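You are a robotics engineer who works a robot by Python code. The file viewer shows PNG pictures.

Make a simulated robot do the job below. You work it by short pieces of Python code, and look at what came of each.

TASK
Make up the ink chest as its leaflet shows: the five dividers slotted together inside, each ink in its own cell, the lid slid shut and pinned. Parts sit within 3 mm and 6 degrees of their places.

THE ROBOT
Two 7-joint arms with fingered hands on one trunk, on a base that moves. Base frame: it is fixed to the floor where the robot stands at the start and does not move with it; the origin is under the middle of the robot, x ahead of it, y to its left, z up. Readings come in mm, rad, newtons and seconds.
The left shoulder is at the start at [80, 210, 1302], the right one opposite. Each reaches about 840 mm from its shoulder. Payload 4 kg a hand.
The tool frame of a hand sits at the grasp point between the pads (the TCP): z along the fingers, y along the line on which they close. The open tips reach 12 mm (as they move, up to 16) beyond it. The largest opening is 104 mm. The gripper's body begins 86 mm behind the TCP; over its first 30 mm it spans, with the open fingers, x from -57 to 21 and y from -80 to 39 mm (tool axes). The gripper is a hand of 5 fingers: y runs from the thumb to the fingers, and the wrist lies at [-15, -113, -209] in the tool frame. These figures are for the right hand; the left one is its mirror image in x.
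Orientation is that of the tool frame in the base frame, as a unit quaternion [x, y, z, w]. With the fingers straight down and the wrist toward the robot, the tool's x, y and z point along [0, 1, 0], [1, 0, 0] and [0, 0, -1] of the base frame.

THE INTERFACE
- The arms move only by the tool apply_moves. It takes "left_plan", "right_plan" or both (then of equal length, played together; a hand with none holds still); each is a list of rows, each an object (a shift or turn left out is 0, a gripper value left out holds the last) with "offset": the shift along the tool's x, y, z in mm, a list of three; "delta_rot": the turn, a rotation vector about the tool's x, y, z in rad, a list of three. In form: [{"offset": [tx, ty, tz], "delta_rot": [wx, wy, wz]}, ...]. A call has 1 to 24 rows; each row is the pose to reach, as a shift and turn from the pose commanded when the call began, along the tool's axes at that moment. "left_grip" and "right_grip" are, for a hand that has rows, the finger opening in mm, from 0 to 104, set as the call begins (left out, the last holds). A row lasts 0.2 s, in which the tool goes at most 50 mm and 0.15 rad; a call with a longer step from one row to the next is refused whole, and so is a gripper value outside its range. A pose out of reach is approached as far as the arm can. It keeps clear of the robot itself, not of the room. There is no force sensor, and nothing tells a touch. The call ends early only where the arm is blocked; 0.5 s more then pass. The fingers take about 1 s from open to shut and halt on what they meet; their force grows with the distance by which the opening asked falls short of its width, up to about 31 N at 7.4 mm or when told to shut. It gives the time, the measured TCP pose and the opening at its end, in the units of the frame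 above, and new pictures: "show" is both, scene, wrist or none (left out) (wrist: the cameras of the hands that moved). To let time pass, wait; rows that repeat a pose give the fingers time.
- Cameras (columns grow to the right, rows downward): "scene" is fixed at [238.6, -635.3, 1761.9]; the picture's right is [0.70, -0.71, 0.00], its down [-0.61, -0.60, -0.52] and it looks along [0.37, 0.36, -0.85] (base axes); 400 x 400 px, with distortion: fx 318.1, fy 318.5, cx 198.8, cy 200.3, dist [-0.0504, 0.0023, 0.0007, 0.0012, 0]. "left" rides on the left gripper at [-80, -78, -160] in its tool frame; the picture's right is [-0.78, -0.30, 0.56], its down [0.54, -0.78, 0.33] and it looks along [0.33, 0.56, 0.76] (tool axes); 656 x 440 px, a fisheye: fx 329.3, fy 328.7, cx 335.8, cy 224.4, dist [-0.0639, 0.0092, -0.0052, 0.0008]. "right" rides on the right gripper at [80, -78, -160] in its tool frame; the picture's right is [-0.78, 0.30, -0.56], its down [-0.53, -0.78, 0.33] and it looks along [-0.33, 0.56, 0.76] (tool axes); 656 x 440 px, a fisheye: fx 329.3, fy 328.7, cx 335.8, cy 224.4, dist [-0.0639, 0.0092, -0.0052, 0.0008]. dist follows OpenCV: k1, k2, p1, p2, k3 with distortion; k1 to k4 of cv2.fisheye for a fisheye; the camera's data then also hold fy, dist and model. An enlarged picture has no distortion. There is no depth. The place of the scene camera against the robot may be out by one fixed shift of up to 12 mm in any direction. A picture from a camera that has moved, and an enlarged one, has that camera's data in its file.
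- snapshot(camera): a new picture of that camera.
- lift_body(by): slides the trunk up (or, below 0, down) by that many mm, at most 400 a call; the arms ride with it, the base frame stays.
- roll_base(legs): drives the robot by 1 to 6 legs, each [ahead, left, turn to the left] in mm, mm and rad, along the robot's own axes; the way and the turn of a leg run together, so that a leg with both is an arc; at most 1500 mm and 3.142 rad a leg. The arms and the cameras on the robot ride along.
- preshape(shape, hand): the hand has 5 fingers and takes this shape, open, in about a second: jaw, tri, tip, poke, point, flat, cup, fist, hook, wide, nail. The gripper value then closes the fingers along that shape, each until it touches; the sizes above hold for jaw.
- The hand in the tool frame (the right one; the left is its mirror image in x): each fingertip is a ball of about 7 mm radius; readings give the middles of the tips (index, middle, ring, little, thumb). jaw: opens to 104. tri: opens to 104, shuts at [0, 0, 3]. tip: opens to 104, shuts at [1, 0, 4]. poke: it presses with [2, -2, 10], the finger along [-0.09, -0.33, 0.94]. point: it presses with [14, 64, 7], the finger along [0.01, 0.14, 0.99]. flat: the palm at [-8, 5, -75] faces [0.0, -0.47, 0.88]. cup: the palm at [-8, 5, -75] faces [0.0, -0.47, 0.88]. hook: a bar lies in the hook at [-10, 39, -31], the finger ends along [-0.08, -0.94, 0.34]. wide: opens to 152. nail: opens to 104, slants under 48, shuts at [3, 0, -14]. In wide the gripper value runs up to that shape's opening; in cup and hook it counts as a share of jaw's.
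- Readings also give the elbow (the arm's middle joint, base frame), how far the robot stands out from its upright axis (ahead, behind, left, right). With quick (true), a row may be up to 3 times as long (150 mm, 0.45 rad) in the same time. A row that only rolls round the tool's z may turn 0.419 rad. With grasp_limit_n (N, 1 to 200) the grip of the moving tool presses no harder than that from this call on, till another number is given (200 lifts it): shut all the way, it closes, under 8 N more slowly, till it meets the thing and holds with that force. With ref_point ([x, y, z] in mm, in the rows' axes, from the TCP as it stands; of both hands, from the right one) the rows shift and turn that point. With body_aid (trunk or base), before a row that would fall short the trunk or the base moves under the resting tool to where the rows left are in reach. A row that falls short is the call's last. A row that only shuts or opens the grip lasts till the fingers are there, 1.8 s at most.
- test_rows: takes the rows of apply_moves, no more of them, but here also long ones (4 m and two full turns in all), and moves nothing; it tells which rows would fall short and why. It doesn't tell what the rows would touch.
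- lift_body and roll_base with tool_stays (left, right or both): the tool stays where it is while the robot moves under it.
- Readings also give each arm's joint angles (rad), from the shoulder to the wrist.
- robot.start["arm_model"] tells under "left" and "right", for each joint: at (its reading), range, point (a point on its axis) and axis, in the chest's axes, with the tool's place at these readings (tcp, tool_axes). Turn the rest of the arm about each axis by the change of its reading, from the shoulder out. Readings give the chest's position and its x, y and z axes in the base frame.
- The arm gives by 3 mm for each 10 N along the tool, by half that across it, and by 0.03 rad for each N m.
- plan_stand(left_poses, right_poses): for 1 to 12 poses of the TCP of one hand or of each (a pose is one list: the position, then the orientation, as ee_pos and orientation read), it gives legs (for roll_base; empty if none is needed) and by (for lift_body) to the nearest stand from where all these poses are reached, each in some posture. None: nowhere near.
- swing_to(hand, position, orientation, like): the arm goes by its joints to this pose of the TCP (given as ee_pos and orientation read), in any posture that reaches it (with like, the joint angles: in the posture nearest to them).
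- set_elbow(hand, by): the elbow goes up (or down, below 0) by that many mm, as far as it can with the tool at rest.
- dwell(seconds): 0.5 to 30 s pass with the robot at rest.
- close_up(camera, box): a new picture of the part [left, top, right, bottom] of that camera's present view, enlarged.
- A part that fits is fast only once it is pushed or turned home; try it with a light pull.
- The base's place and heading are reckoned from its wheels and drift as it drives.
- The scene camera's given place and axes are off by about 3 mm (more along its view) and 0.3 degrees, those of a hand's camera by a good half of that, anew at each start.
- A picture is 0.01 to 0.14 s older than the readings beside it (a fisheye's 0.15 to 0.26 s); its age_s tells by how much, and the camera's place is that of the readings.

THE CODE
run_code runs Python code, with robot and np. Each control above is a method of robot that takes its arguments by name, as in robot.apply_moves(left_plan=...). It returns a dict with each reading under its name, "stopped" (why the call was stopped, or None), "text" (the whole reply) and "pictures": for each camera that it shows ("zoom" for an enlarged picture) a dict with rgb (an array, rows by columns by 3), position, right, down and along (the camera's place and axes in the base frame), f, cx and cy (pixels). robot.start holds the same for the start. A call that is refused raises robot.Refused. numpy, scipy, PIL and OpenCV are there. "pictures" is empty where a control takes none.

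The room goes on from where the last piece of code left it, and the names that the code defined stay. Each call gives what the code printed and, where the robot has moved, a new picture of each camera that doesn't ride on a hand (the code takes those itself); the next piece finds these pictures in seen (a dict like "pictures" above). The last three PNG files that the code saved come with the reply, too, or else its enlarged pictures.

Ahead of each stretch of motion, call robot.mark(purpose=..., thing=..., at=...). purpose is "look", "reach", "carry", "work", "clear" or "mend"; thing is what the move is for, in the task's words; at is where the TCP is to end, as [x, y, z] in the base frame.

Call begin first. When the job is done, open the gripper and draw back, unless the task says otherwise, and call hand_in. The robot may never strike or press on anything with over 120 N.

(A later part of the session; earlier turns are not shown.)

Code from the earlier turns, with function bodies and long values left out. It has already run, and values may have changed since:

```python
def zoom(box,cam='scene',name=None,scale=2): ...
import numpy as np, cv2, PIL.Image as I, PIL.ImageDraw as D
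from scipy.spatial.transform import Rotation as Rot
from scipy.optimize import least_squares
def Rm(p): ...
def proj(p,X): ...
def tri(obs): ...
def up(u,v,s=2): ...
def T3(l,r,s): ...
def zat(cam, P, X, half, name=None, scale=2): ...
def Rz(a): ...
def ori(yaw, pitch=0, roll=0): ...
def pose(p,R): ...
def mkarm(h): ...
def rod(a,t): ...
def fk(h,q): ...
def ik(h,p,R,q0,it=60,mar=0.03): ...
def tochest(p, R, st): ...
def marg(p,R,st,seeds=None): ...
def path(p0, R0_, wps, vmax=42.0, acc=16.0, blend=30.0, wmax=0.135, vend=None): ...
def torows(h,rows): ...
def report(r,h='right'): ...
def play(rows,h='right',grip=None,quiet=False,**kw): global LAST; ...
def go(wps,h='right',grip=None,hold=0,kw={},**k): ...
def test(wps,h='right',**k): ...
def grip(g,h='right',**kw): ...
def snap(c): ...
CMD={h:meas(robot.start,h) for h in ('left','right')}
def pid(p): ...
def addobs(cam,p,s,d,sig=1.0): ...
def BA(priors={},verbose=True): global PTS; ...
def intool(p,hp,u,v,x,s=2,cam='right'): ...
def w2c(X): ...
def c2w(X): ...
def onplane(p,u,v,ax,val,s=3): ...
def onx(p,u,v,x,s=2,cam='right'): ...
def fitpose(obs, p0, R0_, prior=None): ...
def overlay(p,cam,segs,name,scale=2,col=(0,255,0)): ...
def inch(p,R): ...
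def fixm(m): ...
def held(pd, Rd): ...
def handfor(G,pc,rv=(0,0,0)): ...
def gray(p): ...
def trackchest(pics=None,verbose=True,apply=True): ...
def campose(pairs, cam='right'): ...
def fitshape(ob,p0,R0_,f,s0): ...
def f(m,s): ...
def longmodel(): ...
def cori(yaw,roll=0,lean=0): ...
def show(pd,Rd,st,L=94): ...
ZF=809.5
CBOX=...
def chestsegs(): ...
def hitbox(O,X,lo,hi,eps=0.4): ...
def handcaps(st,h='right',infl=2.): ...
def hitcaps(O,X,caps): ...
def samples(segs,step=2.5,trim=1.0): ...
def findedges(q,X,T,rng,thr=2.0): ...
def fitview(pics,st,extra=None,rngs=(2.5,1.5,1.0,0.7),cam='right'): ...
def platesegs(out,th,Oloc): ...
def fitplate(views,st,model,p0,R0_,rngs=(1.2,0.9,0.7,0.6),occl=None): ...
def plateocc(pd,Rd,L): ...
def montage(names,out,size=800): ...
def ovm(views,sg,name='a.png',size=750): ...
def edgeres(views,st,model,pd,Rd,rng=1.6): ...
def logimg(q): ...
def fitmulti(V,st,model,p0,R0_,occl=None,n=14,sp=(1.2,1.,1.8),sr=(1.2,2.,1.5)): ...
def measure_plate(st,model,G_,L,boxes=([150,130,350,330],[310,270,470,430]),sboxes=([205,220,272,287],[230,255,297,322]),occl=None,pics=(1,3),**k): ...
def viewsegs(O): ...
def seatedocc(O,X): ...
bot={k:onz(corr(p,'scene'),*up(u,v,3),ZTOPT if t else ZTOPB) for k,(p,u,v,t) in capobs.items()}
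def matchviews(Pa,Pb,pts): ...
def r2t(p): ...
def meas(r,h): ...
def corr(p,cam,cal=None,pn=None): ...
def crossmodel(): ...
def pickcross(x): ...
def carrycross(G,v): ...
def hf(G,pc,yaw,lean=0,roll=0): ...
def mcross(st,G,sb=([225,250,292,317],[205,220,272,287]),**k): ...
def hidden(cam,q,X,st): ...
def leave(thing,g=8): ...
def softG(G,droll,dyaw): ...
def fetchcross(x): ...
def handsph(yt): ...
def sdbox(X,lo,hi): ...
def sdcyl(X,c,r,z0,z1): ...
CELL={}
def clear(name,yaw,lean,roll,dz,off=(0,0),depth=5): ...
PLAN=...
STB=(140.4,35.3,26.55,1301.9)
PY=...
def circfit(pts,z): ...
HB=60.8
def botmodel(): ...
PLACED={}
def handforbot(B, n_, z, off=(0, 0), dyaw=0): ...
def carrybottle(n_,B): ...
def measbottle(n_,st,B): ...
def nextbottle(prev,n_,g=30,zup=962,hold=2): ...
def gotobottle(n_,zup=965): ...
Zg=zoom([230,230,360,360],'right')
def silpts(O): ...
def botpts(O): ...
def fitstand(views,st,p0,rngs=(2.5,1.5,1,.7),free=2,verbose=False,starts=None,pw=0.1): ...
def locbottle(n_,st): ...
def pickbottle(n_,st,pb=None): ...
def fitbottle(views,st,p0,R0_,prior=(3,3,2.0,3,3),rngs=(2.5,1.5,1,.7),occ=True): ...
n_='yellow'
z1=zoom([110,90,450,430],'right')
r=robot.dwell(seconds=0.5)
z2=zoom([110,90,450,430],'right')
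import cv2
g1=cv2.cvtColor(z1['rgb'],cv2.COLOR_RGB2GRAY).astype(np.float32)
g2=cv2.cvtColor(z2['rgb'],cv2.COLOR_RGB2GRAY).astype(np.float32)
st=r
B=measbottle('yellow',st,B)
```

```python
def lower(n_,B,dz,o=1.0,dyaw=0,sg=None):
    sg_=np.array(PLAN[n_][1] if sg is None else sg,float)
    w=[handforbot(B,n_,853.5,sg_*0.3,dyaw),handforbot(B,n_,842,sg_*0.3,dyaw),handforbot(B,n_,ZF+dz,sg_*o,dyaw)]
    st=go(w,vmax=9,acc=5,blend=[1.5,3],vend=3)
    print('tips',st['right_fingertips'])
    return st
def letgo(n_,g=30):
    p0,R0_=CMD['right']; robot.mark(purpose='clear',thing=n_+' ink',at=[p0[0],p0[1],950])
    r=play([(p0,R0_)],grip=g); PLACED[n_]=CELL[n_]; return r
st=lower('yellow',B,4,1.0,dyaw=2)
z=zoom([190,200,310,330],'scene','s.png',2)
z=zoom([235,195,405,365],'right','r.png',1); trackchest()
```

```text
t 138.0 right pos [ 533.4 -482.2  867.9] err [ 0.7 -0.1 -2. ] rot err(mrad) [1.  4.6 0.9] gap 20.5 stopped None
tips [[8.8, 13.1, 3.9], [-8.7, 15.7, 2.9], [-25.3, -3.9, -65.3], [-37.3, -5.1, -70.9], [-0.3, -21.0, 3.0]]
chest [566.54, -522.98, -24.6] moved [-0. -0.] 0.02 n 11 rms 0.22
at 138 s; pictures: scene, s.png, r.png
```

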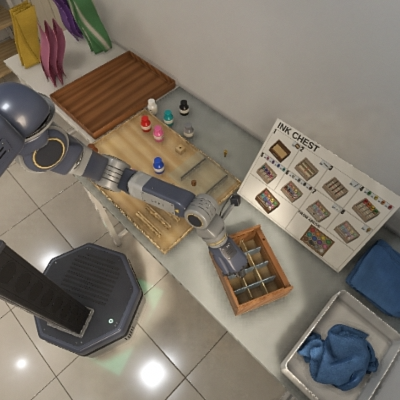

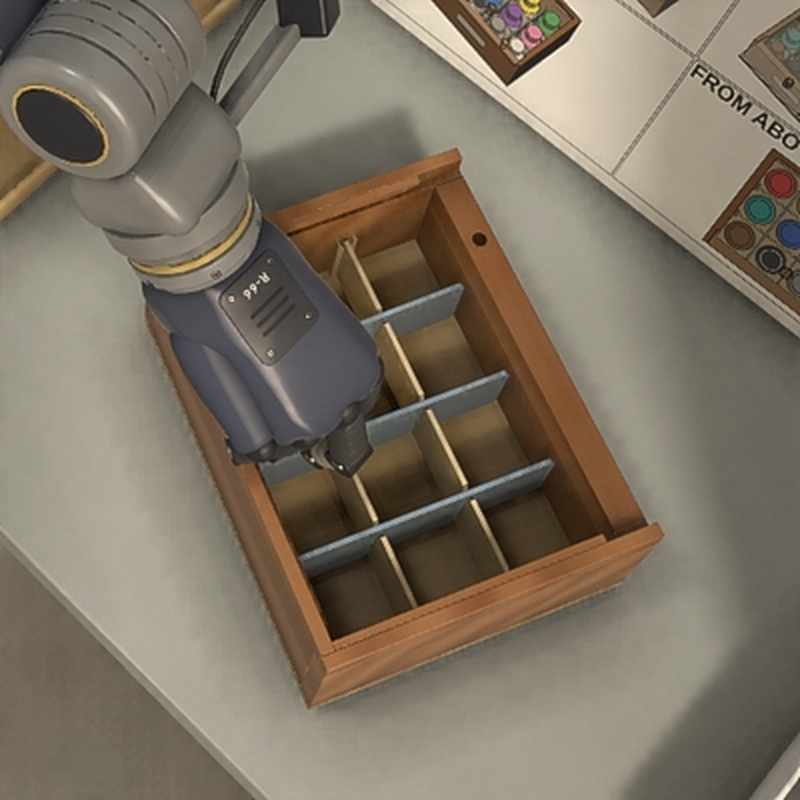

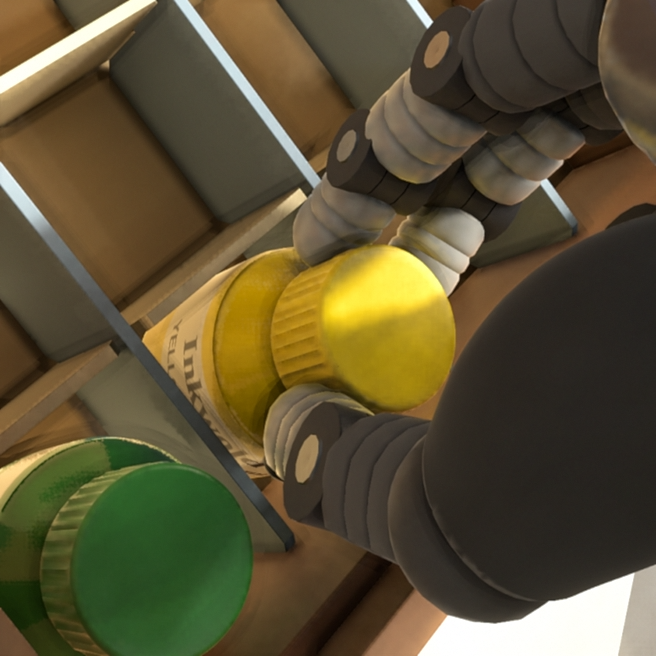

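```python
letgo('yellow',32)
st=gotobottle('orange')
z=zoom([190,200,310,330],'scene','s.png',2); trackchest()
def locbottle(n_,st):
    b=bot[n_]; Zg=zoom([230,230,370,370],'right'); p0=b-[0,0,HB]
    p2=fitstand([('right',Zg)],st,p0,starts=[(a_,b_) for a_ in (-3,0,3) for b_ in (-3,0,3)],pw=0.3)
    p3=fitstand([('right',Zg)],st,p2,free=3,starts=[(0,0),(.7,.7),(-.7,-.7)],pw=0.3)
    print('offset from scene estimate',p2-p0,p3-p0)
    ovm([('right',Zg)],[p3+m for m in botmodel()],'p.png',500)
    if np.linalg.norm(p2-p0)>7: raise RuntimeError('bottle off')
    return p0+0.4*(p2-p0)
pb=locbottle('orange',st)
```

```text
t 139.3 right pos [ 533.  -482.2  867.7] err [ 0.3 -0.1 -2.2] rot err(mrad) [1.  2.6 0.9] gap 32.4 stopped None
t 144.5 right pos [520.2  62.1 887.3] err [-0.2  1.2  1.3] rot err(mrad) [5.7 0.  2.8] gap 32.3 stopped None
chest [566.57, -522.95, -24.62] moved [0. 0.] -0.02 n 12 rms 0.11
stand fit [ 2.1 -0.4] score 154 of 184
stand fit [ 0. -0. -0.] score 155 of 184
offset from scene estimate [ 2.1 -0.4  0. ] [ 2.1 -0.4 -0. ]
at 145 s; pictures: scene, s.png, p.png
```

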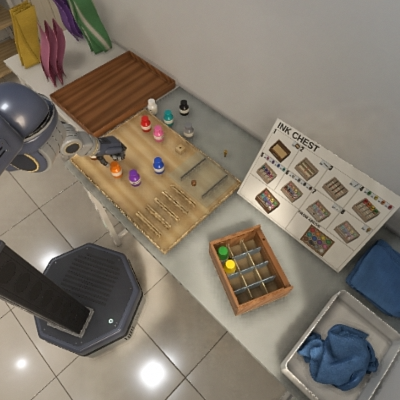

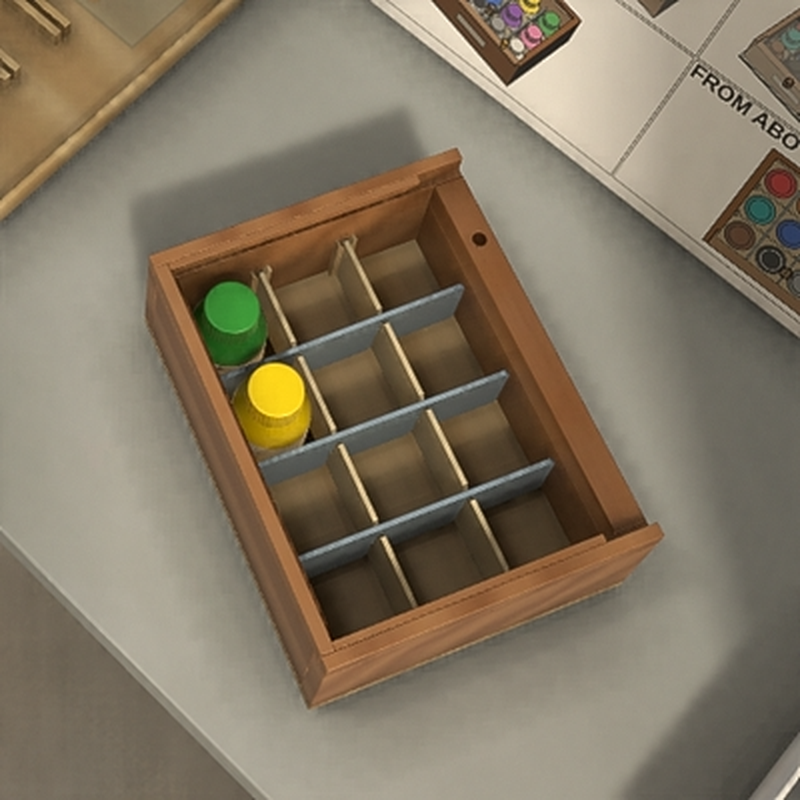

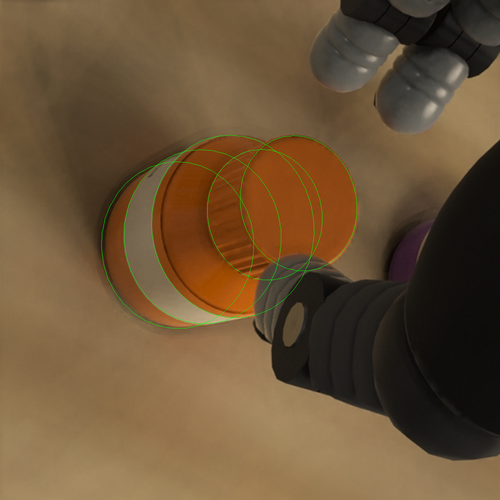

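```python
def pickbottle(n_,st,pb=None):
    Rk=ori(PY[n_])
    if pb is None: pb=locbottle(n_,st)
    e=meas(st,'right')[0]-CMD['right'][0]
    t=np.r_[pb[:2]-0.5*e[:2],pb[2]+HB-1.6]-Rk.apply([0,0.8,0])
    go([(t,Rk)],grip=42,vmax=12,acc=7,kw=dict(quiet=True))
    r=play([CMD['right']],'right',0,grasp_limit_n=12); print(r['right_fingertips'])
    if not 17<r['right_finger_gap']<27: raise RuntimeError('grip')
    return (Rk.inv().apply(np.r_[pb[:2]-0.5*e[:2],pb[2]]-t),Rk.inv())
n_='orange'; B=pickbottle(n_,st,pb+[0.4,0,0]); st=carrybottle(n_,B); B=measbottle(n_,st,B)
```

```text
t 146.9 right pos [522.9  59.9 864.2] err [ 2.  -0.3 -0.5] rot err(mrad) [5.7 0.  2.8] gap 23.6 stopped None
[[7.9, 17.5, 3.0], [-9.0, 17.8, 3.0], [-25.8, -6.9, -57.5], [-36.1, -8.1, -62.5], [0.1, -18.8, 2.4]]
t 152.4 right pos [ 515.6 -524.6  914.8] err [-0.   0.6 -1.4] rot err(mrad) [ 4.  -2.1  3.7] gap 20.3 stopped None
chest [566.55, -522.97, -24.61] moved [-0. -0.] 0.01 n 11 rms 0.13
view [-1.4 -3.5  0.6 -0.3 -1.2  1.5] n 1289 med 0.24
bottle fit [ 0.2 -3.2 -0.9  1.9  1. ] score 98 of 135 [98, 98, 98, 98, 98, 98]
bottle base rel. cell [  5.4  -1.5 856.1] tilt [ 1.7 -1.3] in hand [-0.7  3.  58.6]
at 152 s; pictures: scene, a.png
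```

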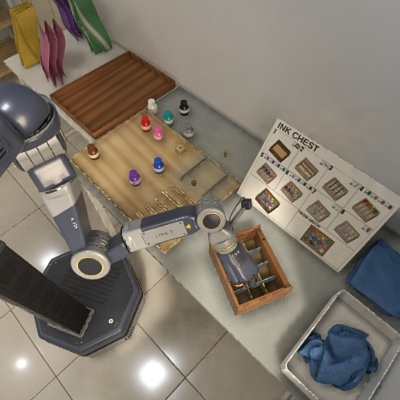

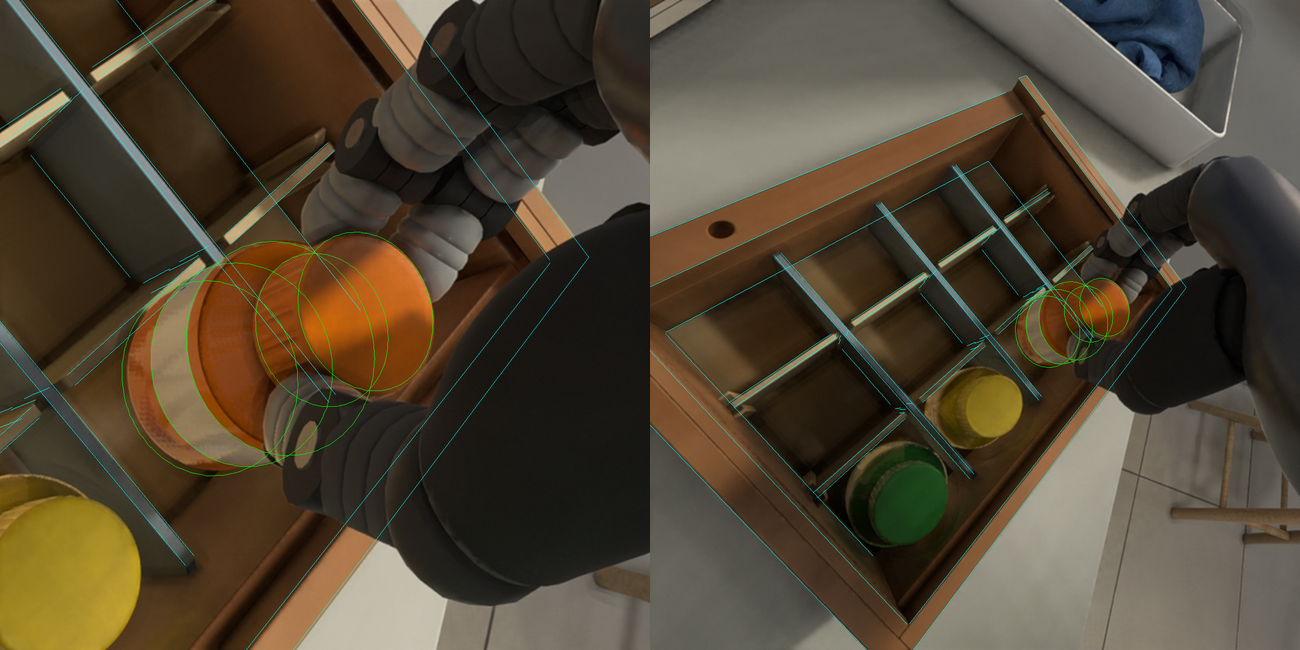

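```python
print(st['right_elbow'],st['right_joint angles'])
print([round(clear('orange',-68,0,0,dz,np.array([1,0])*1.0,depth=6),1) for dz in (4,2,0)])
st=lower('orange',B,1.5,1.0); print(st['right_elbow'])
z=zoom([235,195,405,365],'right','r.png',1); trackchest()
```

```text
[262.8, -259.4, 1036.4] [-0.922, -0.532, 2.044, 1.574, -0.056, -1.447, 0.983]
[np.float64(3.1), np.float64(2.4), np.float64(1.7)]
t 154.2 right pos [ 510.7 -519.4  869.7] err [-0.5  0.6 -1.3] rot err(mrad) [6.6 0.1 1.7] gap 21.6 stopped None
tips [[7.8, 16.2, 5.0], [-10.0, 15.9, 2.7], [-25.5, -3.9, -65.7], [-36.8, -5.3, -70.8], [-0.2, -18.6, 2.0]]
[258.6, -223.3, 1023.7]
chest [566.59, -522.94, -24.63] moved [0. 0.] -0.02 n 10 rms 0.11
at 154 s; pictures: scene, r.png
```

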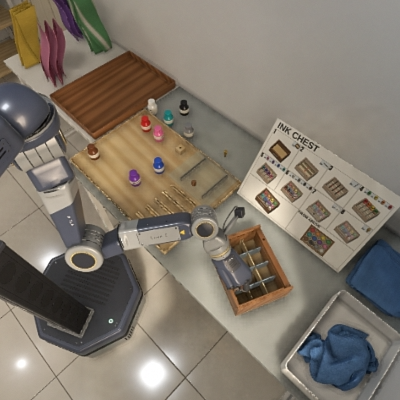

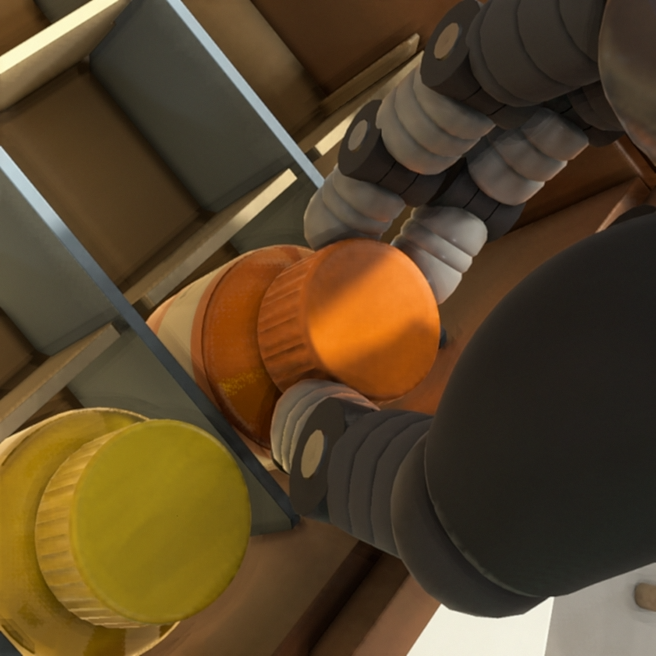

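```python
letgo('orange',31)
st=gotobottle('red'); print(st['right_elbow'],st['right_joint angles'])
z=zoom([190,200,310,330],'scene','s.png',1); trackchest()
pb=locbottle('red',st)
Bn=(np.array([0,0.8,59.5]),ori(PY['red']).inv())
for z_ in (905,895,857,830):
    p,R=handforbot(Bn,'red',z_,np.array([1,1])*5.5); print(z_,p,robot.test_rows(right_plan=torows([(p,R)],'right'))['text'].split('\n')[0][:200] if False else marg(p,R,STB,[np.array(st['right_joint angles'])]))
```

```text
t 155.5 right pos [ 511.9 -520.1  870.5] err [ 0.7 -0.1 -0.5] rot err(mrad) [6.6 0.1 1.7] gap 30.6 stopped None
t 161.1 right pos [743.3 158.8 887.9] err [-1.7  1.3  1.9] rot err(mrad) [ 5.4  3.3 -0.4] gap 31.3 stopped None
[349.8, 26.7, 1045.6] [-0.691, 0.579, 0.84, 1.29, -0.538, -1.056, 0.199]
chest [566.58, -522.96, -24.63] moved [ 0. -0.] 0.0 n 12 rms 0.11
stand fit [ 1.  -0.6] score 153 of 186
stand fit [ 0.5 -0.4 -1.3] score 154 of 185
offset from scene estimate [ 1.  -0.6  0. ] [ 1.5 -1.1 -1.3]
905 [ 497.1 -564.7  964.5] (0.07200445904748176, array([-0.8, -1.1,  2. ,  0.9,  1.5, -1.4, -1.3]))
895 [ 497.1 -564.7  954.5] (0.08246089277001589, array([-0.9, -1.1,  2. ,  0.9,  1.5, -1.4, -1.3]))
857 [ 497.1 -564.7  916.5] (0.11774706385682587, array([-0.9, -1. ,  2. ,  0.8,  1.6, -1.3, -1.4]))
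830 [ 497.1 -564.7  889.5] (0.1383408081543278, array([-0.9, -1. ,  1.9,  0.8,  1.6, -1.3, -1.5]))
at 161 s; pictures: scene, s.png, p.png
```

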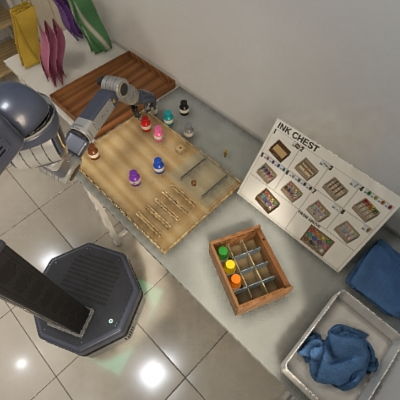

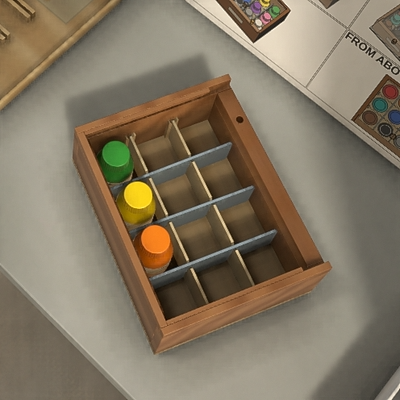

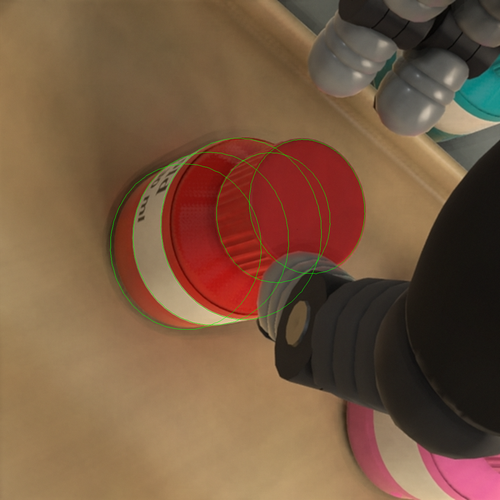

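```python
n_='red'; B=pickbottle(n_,st,pb+[0.2,0,0]); st=carrybottle(n_,B); print(st['right_elbow'],st['right_joint angles']); B=measbottle(n_,st,B)
```

```text
t 163.6 right pos [744.5 157.8 865.5] err [-1.2  1.4  0.8] rot err(mrad) [ 5.4  3.3 -0.4] gap 22.6 stopped None
[[7.9, 16.5, 4.1], [-8.7, 16.4, 3.5], [-24.5, -6.7, -57.1], [-37.0, -8.7, -63.5], [-0.3, -19.1, 2.7]]
t 170.3 right pos [ 498.5 -563.2  914.4] err [ 1.4  1.5 -1.8] rot err(mrad) [ 2.4  3.2 -0.1] gap 19.8 stopped None
[408.7, -313.8, 1095.1] [1.58, 0.871, 0.672, 0.867, 0.131, -1.789, -1.799]
chest [566.55, -522.97, -24.61] moved [-0. -0.] 0.02 n 7 rms 0.13
view [-4.3 -0.3  1.   0.4  2.9 -1.6] n 944 med 0.17
bottle fit [ 2.6 -1.4 -3.3 -0.6  1.7] score 100 of 140 [100, 100, 100, 100, 100, 100]
bottle base rel. cell [  7.2   4.2 853.7] tilt [1.3 1.2] in hand [-3.4 -0.4 60.7]
at 170 s; pictures: scene, a.png
```

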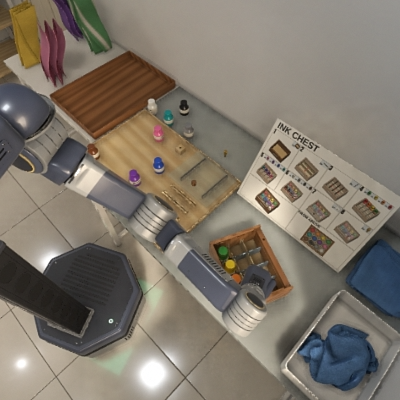

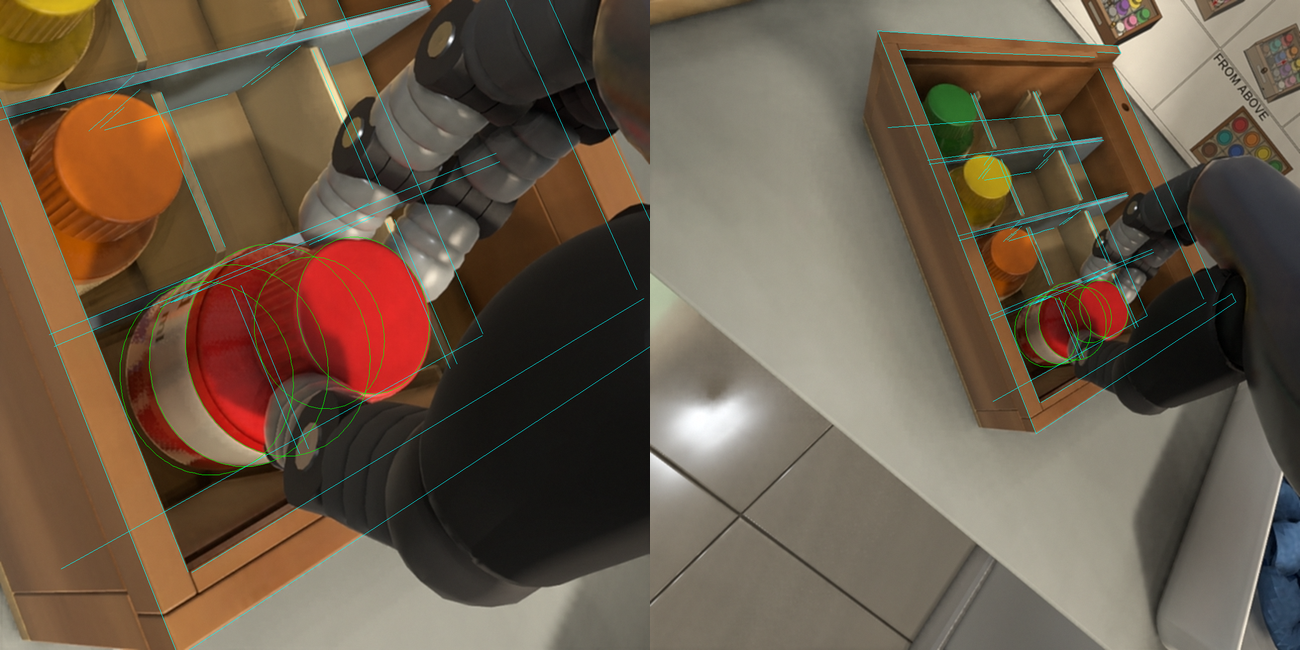

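```python
n_='red'; sg_=np.array([1,1.])
print([round(clear('red',40,0,0,dz,sg_*1.3,depth=4),1) for dz in (24,22,20,18,16)])
w=[handforbot(B,n_,853.8,sg_*0.3),handforbot(B,n_,845,sg_*0.3),handforbot(B,n_,ZF+19,sg_*1.3)]
t=test(w,vmax=7,acc=5,blend=[1.5,3],vend=3).split('\n')[0]; print(t)
if 'every row' in t:
    st=go(w,vmax=7,acc=5,blend=[1.5,3],vend=3); print(st['right_fingertips'],st['right_joint angles'])
    z=zoom([235,195,405,365],'right','r.png',1); trackchest()
```

```text
[np.float64(1.8), np.float64(1.0), np.float64(0.4), np.float64(-0.3), np.float64(-0.9)]
every row is in reach
t 171.8 right pos [ 490.4 -563.9  888.2] err [ 1.6  1.7 -2.7] rot err(mrad) [3.8 1.  5.2] gap 19.8 stopped None
[[9.1, 16.4, 3.9], [-8.9, 16.4, 4.1], [-25.1, -4.1, -64.1], [-36.6, -5.0, -70.6], [-0.3, -19.1, 2.7]] [1.63, 0.86, 0.681, 0.778, 0.148, -1.737, -1.855]
chest [566.59, -522.95, -24.63] moved [0. 0.] -0.02 n 8 rms 0.13
at 172 s; pictures: scene, r.png
```

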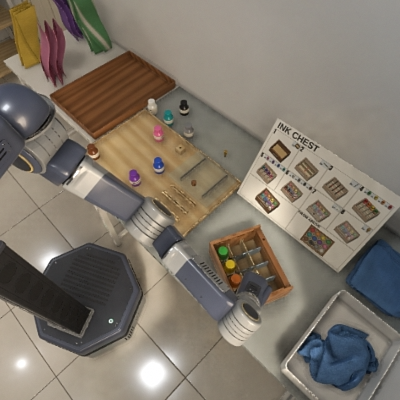

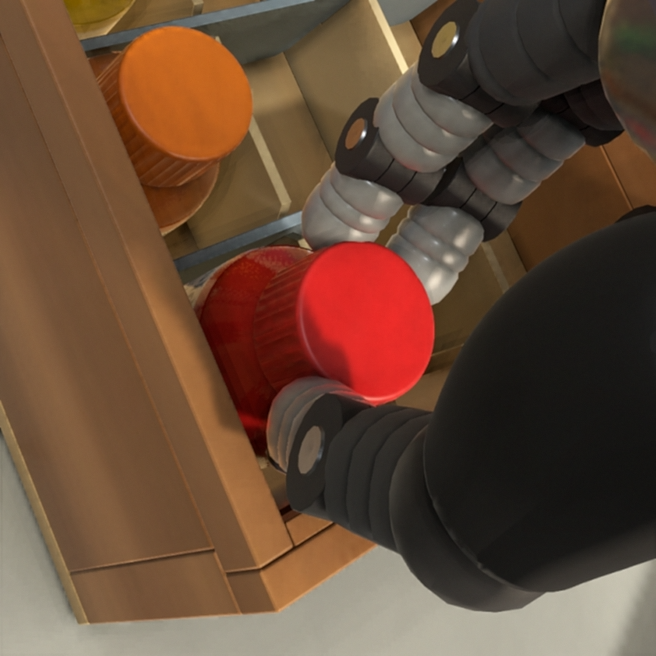

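```python
letgo('red',30)
st=gotobottle('pink',zup=955); print(st['right_elbow'],st['right_joint angles'])
z=zoom([190,200,310,330],'scene','s.png',2); trackchest()
pb=locbottle('pink',st)
```

```text
t 173.1 right pos [ 490.8 -564.4  891.4] err [2.  1.2 0.5] rot err(mrad) [ 2.6 -0.6  4. ] gap 28.3 stopped None
t 178.5 right pos [744.7  82.2 884.9] err [-0.9  1.1 -1.1] rot err(mrad) [4.5 0.3 4.5] gap 29.6 stopped None
[390.5, -39.8, 1024.7] [-0.262, 0.471, 0.15, 1.278, -0.637, -1.435, 1.089]
chest [566.57, -522.95, -24.62] moved [-0. -0.] 0.01 n 12 rms 0.11
stand fit [ 2.9 -2.3] score 137 of 183
stand fit [ 0.  -0.1 -0.1] score 141 of 185
offset from scene estimate [ 2.9 -2.3  0. ] [ 3.  -2.4 -0.1]
at 179 s; pictures: scene, s.png, p.png
```

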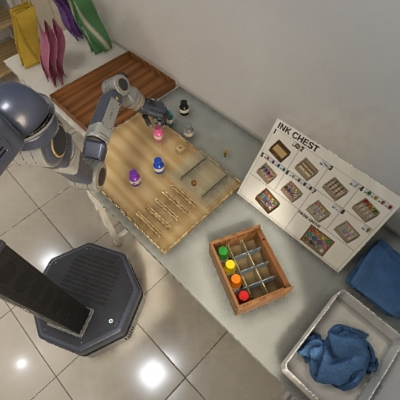

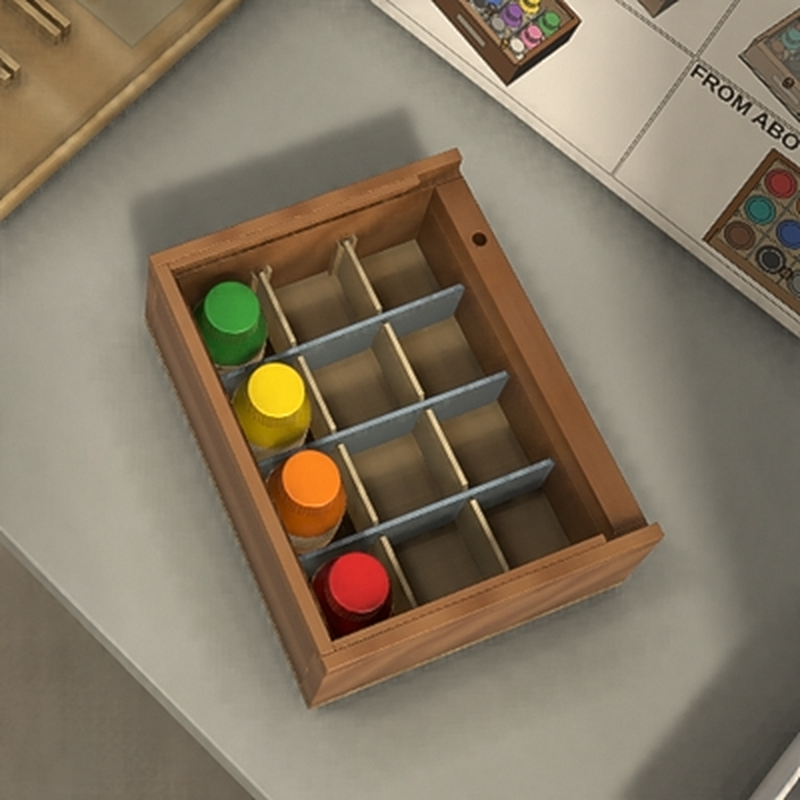

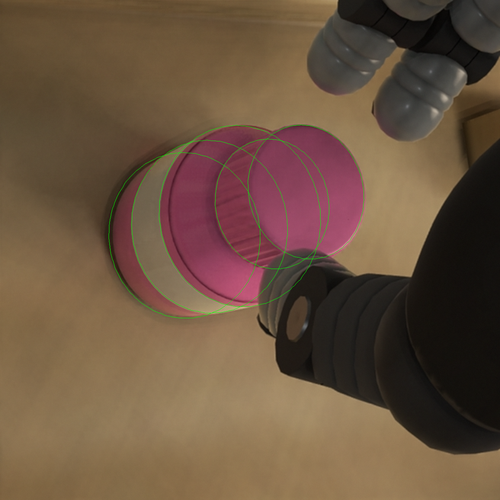

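```python
n_='pink'; B=pickbottle(n_,st,pb+[0.4,-0.3,0]); st=carrybottle(n_,B); print(st['right_elbow'],st['right_joint angles']); B=measbottle(n_,st,B)
print([round(clear(n_,PLAN[n_][0],0,0,dz,np.array(PLAN[n_][1])*1.0,depth=5),1) for dz in (8,4,2,0)])
```

```text
t 180.9 right pos [745.5  79.2 866.3] err [-1.5 -0.5  1.6] rot err(mrad) [4.5 0.3 4.5] gap 19.7 stopped None
[[9.6, 16.3, 3.2], [-8.2, 15.4, 3.9], [-24.8, -6.9, -57.5], [-36.2, -8.1, -63.3], [0.0, -20.5, 2.4]]
t 186.2 right pos [ 591.4 -460.5  914.9] err [ 0.3  0.4 -1.3] rot err(mrad) [-2.6  1.   5.1] gap 17.9 stopped None
[396.5, -139.2, 1011.8] [0.81, 0.353, 0.794, 1.635, 0.024, -1.293, -0.463]
chest [566.58, -522.93, -24.61] moved [-0.  0.] 0.01 n 10 rms 0.09
view [-6.9 -7.   1.6  0.2  2.4  2.4] n 603 med 0.13
bottle fit [ 0.6 -1.5 -2.6  0.1  0.3] score 84 of 131 [84, 83, 83, 83, 83, 83]
bottle base rel. cell [  0.9  -6.7 854.4] tilt [0.3 0. ] in hand [-1.2  1.9 60.5]
[np.float64(3.6), np.float64(2.1), np.float64(1.2), np.float64(0.6)]
at 186 s; pictures: scene, a.png
```

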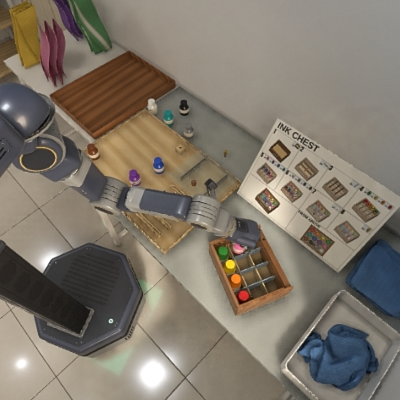

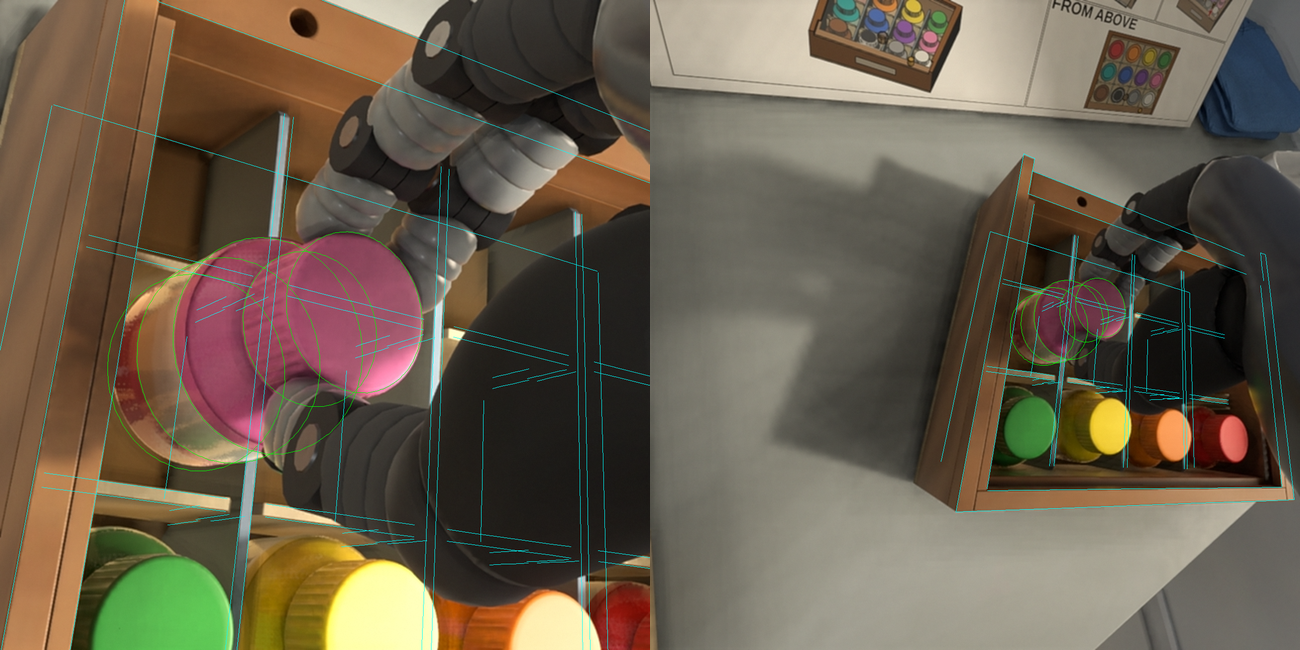

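```python
print(st['right_fingertips'])
st=lower('pink',B,2,1.0)
z=zoom([235,195,405,365],'right','r.png',1); trackchest()
```

```text
[[9.0, 16.4, 4.2], [-9.6, 15.5, 5.0], [-25.4, -5.0, -64.5], [-36.5, -6.6, -70.4], [-0.2, -19.3, 3.0]]
t 188.1 right pos [ 593.4 -454.2  871.8] err [ 1.1  1.  -1.4] rot err(mrad) [4.7 0.  2.3] gap 17.9 stopped None
tips [[9.0, 16.4, 4.2], [-8.1, 14.9, 3.8], [-25.4, -5.0, -64.5], [-36.5, -6.6, -70.4], [-1.3, -19.3, 3.9]]
chest [566.57, -522.95, -24.62] moved [-0. -0.] -0.0 n 11 rms 0.12
at 188 s; pictures: scene, r.png
```

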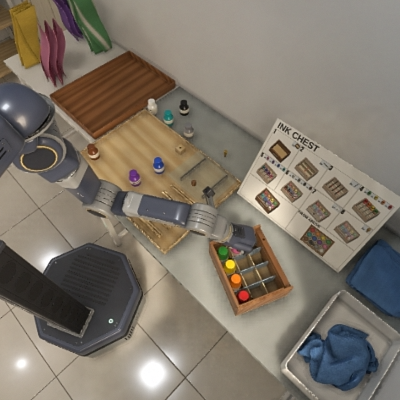

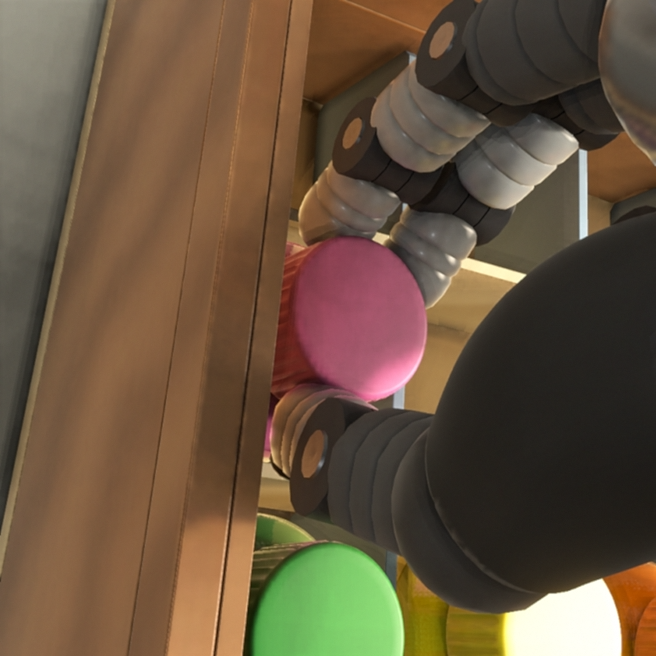

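```python
letgo('pink',31)
st=gotobottle('purple',zup=955); print(st['right_elbow'],st['right_joint angles'])
z=zoom([190,200,310,330],'scene','s.png',1); trackchest()
pb=locbottle('purple',st)
```

```text
t 189.6 right pos [ 593.7 -453.7  872. ] err [ 1.4  1.5 -1.2] rot err(mrad) [4.7 0.  2.3] gap 30.6 stopped None
t 193.9 right pos [544.6 -17.7 885.2] err [ 0.  -1.3 -0.8] rot err(mrad) [ 2.5 -3.1  2.5] gap 30.8 stopped None
[186.6, -181.0, 1032.7] [0.021, -0.386, -0.197, 2.103, -0.552, -1.279, 0.857]
chest [566.57, -522.95, -24.62] moved [ 0. -0.] -0.0 n 12 rms 0.11
stand fit [ 2.6 -0.9] score 151 of 190
stand fit [-0.1  0.2  0.6] score 154 of 191
offset from scene estimate [ 2.6 -0.9  0. ] [ 2.4 -0.7  0.6]
at 194 s; pictures: scene, s.png, p.png
```

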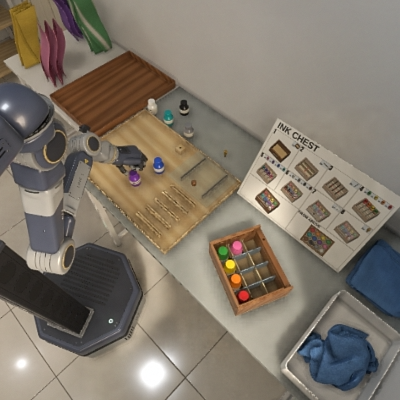

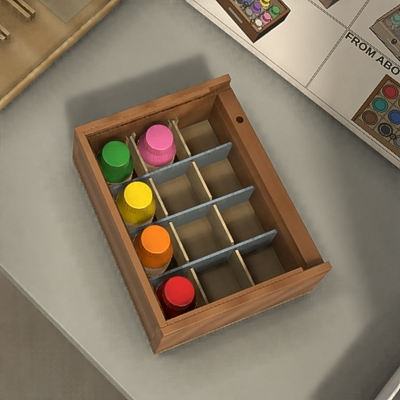

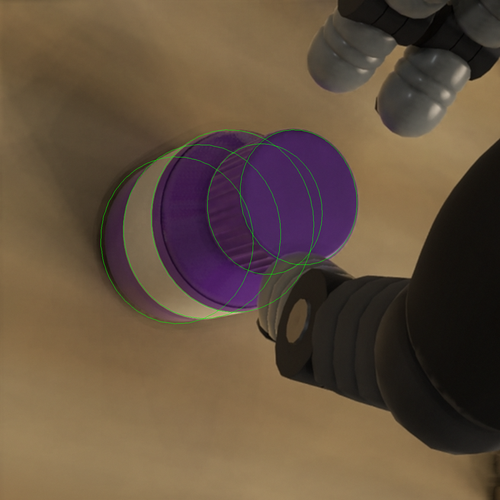

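```python
n_='purple'; B=pickbottle(n_,st,pb+[0.3,0,-1.0]); B=(B[0]-[0,0,1],B[1]); st=carrybottle(n_,B); print(st['right_elbow'],st['right_joint angles']); B=measbottle(n_,st,B)
print([round(clear(n_,PLAN[n_][0],0,0,dz,np.array(PLAN[n_][1])*1.0,depth=6.5),1) for dz in (8,4,2,0)])
```

```text
t 196.5 right pos [545.1 -15.8 864.6] err [0.  0.1 0.9] rot err(mrad) [ 2.5 -3.1  2.5] gap 20.3 stopped None
[[9.3, 16.4, 4.4], [-8.8, 18.7, 3.7], [-24.1, -7.4, -57.6], [-35.8, -8.1, -63.7], [1.1, -16.9, 2.9]]
t 201.3 right pos [ 573.3 -497.2  914.2] err [-0.4  2.  -1. ] rot err(mrad) [ 1.6  2.3 -1.7] gap 19.4 stopped None
[400.2, -141.6, 1016.7] [0.836, 0.386, 0.712, 1.585, -0.318, -1.23, 0.093]
chest [566.6, -522.96, -24.63] moved [0. 0.] -0.01 n 9 rms 0.10
view [-8.8 -3.5 -5.   0.5  3.   3.1] n 885 med 0.17
bottle fit [-2.3 -3.5 -2.3  3.5  0.2] score 82 of 126 [82, 82, 82, 81, 81, 81]
bottle base rel. cell [ -2.3  -1.1 854.8] tilt [ 1.6 -3.1] in hand [-2.5  2.2 59.4]
[np.float64(12.6), np.float64(11.9), np.float64(11.6), np.float64(11.3)]
at 201 s; pictures: scene, a.png
```

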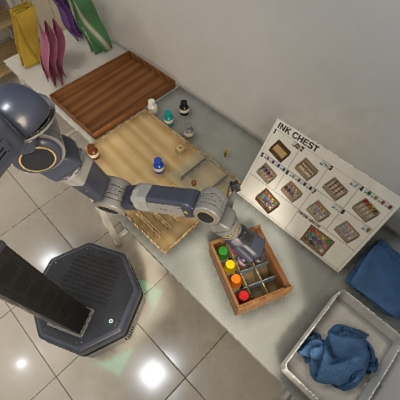

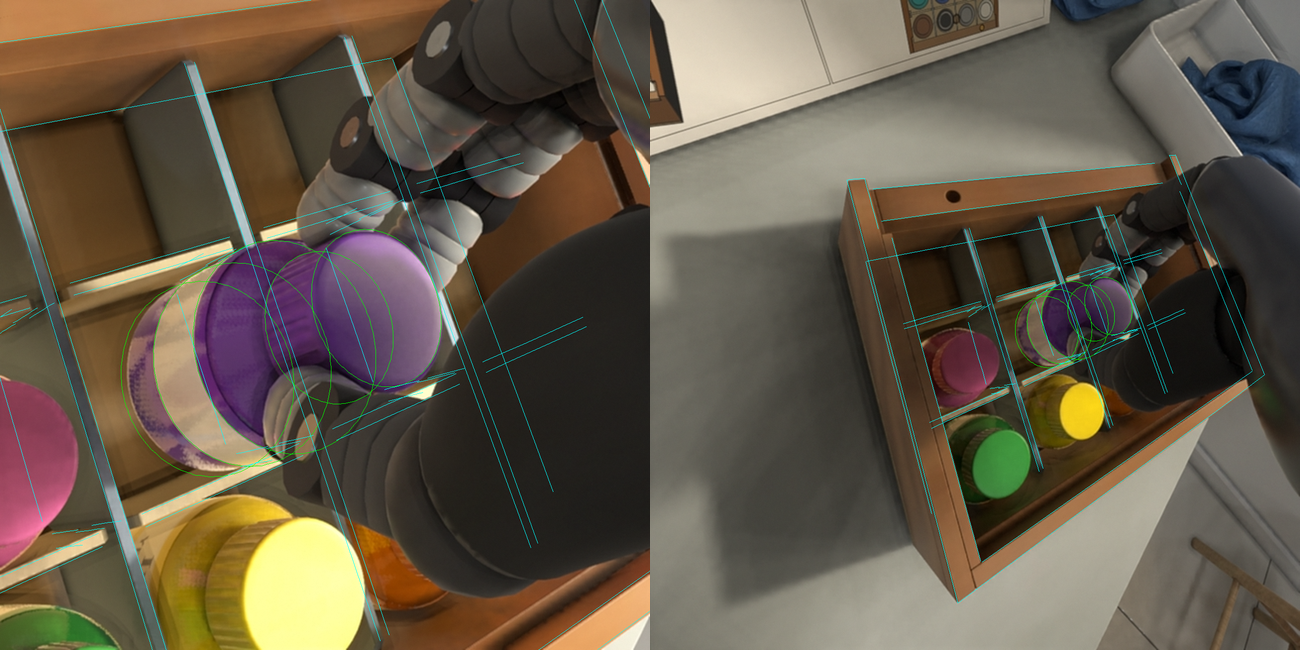

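```python
st=lower('purple',B,0.5,1.0)
z=zoom([235,195,405,365],'right','r.png',1); trackchest()
```

```text
t 203.0 right pos [ 576.1 -494.   869. ] err [ 0.   1.4 -1.3] rot err(mrad) [ 4.7  3.  -1.6] gap 19.4 stopped None
tips [[9.2, 16.1, 4.3], [-10.0, 18.5, 3.4], [-25.1, -4.9, -64.3], [-36.7, -5.9, -69.9], [1.1, -16.9, 2.9]]
chest [566.57, -522.94, -24.62] moved [-0.  0.] 0.01 n 11 rms 0.11
at 203 s; pictures: scene, r.png
```

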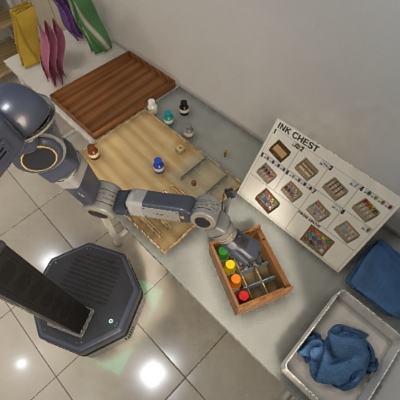

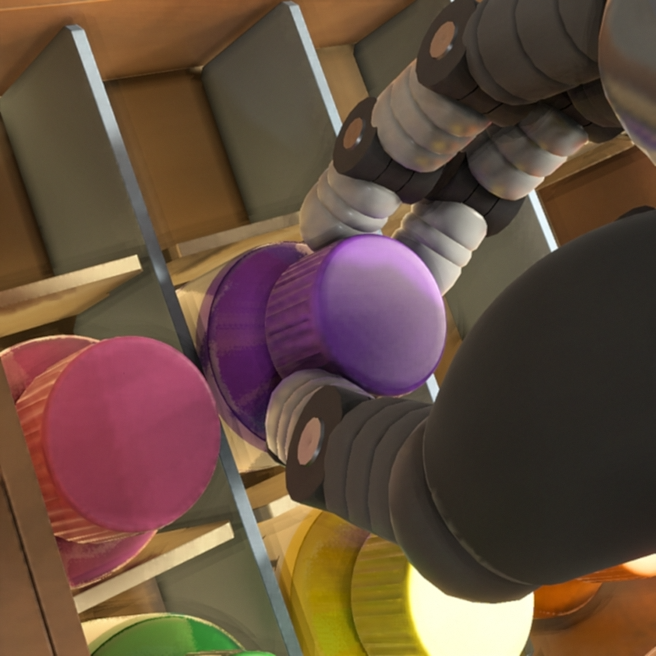

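```python
letgo('purple',34)
n_='blue'; st=gotobottle(n_,zup=955); print(st['right_elbow'],st['right_joint angles'])
z=zoom([190,200,310,330],'scene','s.png',1); trackchest()
pb=locbottle(n_,st)
B=pickbottle(n_,st,pb+[0.3,0,-1.0]); B=(B[0]-[0,0,1],B[1]); st=carrybottle(n_,B); print(st['right_elbow'],st['right_joint angles']); B=measbottle(n_,st,B)
```

```text
t 204.5 right pos [ 576.  -493.9  869.5] err [-0.1  1.5 -0.8] rot err(mrad) [ 4.7  3.  -1.6] gap 32.8 stopped None
t 208.5 right pos [640.2 -35.2 886.7] err [-1.   1.8  0.7] rot err(mrad) [ 0.  0. -4.] gap 32.8 stopped None
[314.8, -115.9, 1001.4] [-0.122, 0.103, 0.023, 1.724, -0.646, -1.696, 1.314]
chest [566.57, -522.95, -24.62] moved [ 0. -0.] -0.0 n 12 rms 0.11
stand fit [0.8 0.3] score 146 of 188
stand fit [0.  0.3 0.8] score 148 of 191
offset from scene estimate [0.8 0.3 0. ] [0.9 0.6 0.8]
t 212.0 right pos [640.9 -37.3 863.5] err [-1.  -0.1 -0.2] rot err(mrad) [0.5 4.4 4.2] gap 19.7 stopped None
[[8.6, 17.5, 4.3], [-8.3, 17.9, 4.3], [-24.8, -8.0, -60.0], [-35.8, -7.5, -66.3], [-0.2, -17.4, 3.3]]
t 216.8 right pos [ 553.9 -543.8  914.3] err [ 0.2 -0.9 -0.9] rot err(mrad) [3.6 2.7 4.2] gap 19.0 stopped None
[417.7, -174.1, 1027.2] [0.977, 0.483, 0.735, 1.477, -0.284, -1.192, -0.068]
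chest [566.53, -522.95, -24.6] moved [-0. -0.] 0.02 n 12 rms 0.12
view [-5.6 -5.  -0.9 -0.6  2.3  1. ] n 1139 med 0.25
bottle fit [-0.2 -3.2 -2.2  3.   0.9] score 98 of 144 [98, 98, 98, 98, 98, 98]
bottle base rel. cell [ -0.8  -0.8 854.9] tilt [ 2.1 -2.3] in hand [-0.9  0.1 59.4]
at 217 s; pictures: scene, s.png, p.png, a.png
```

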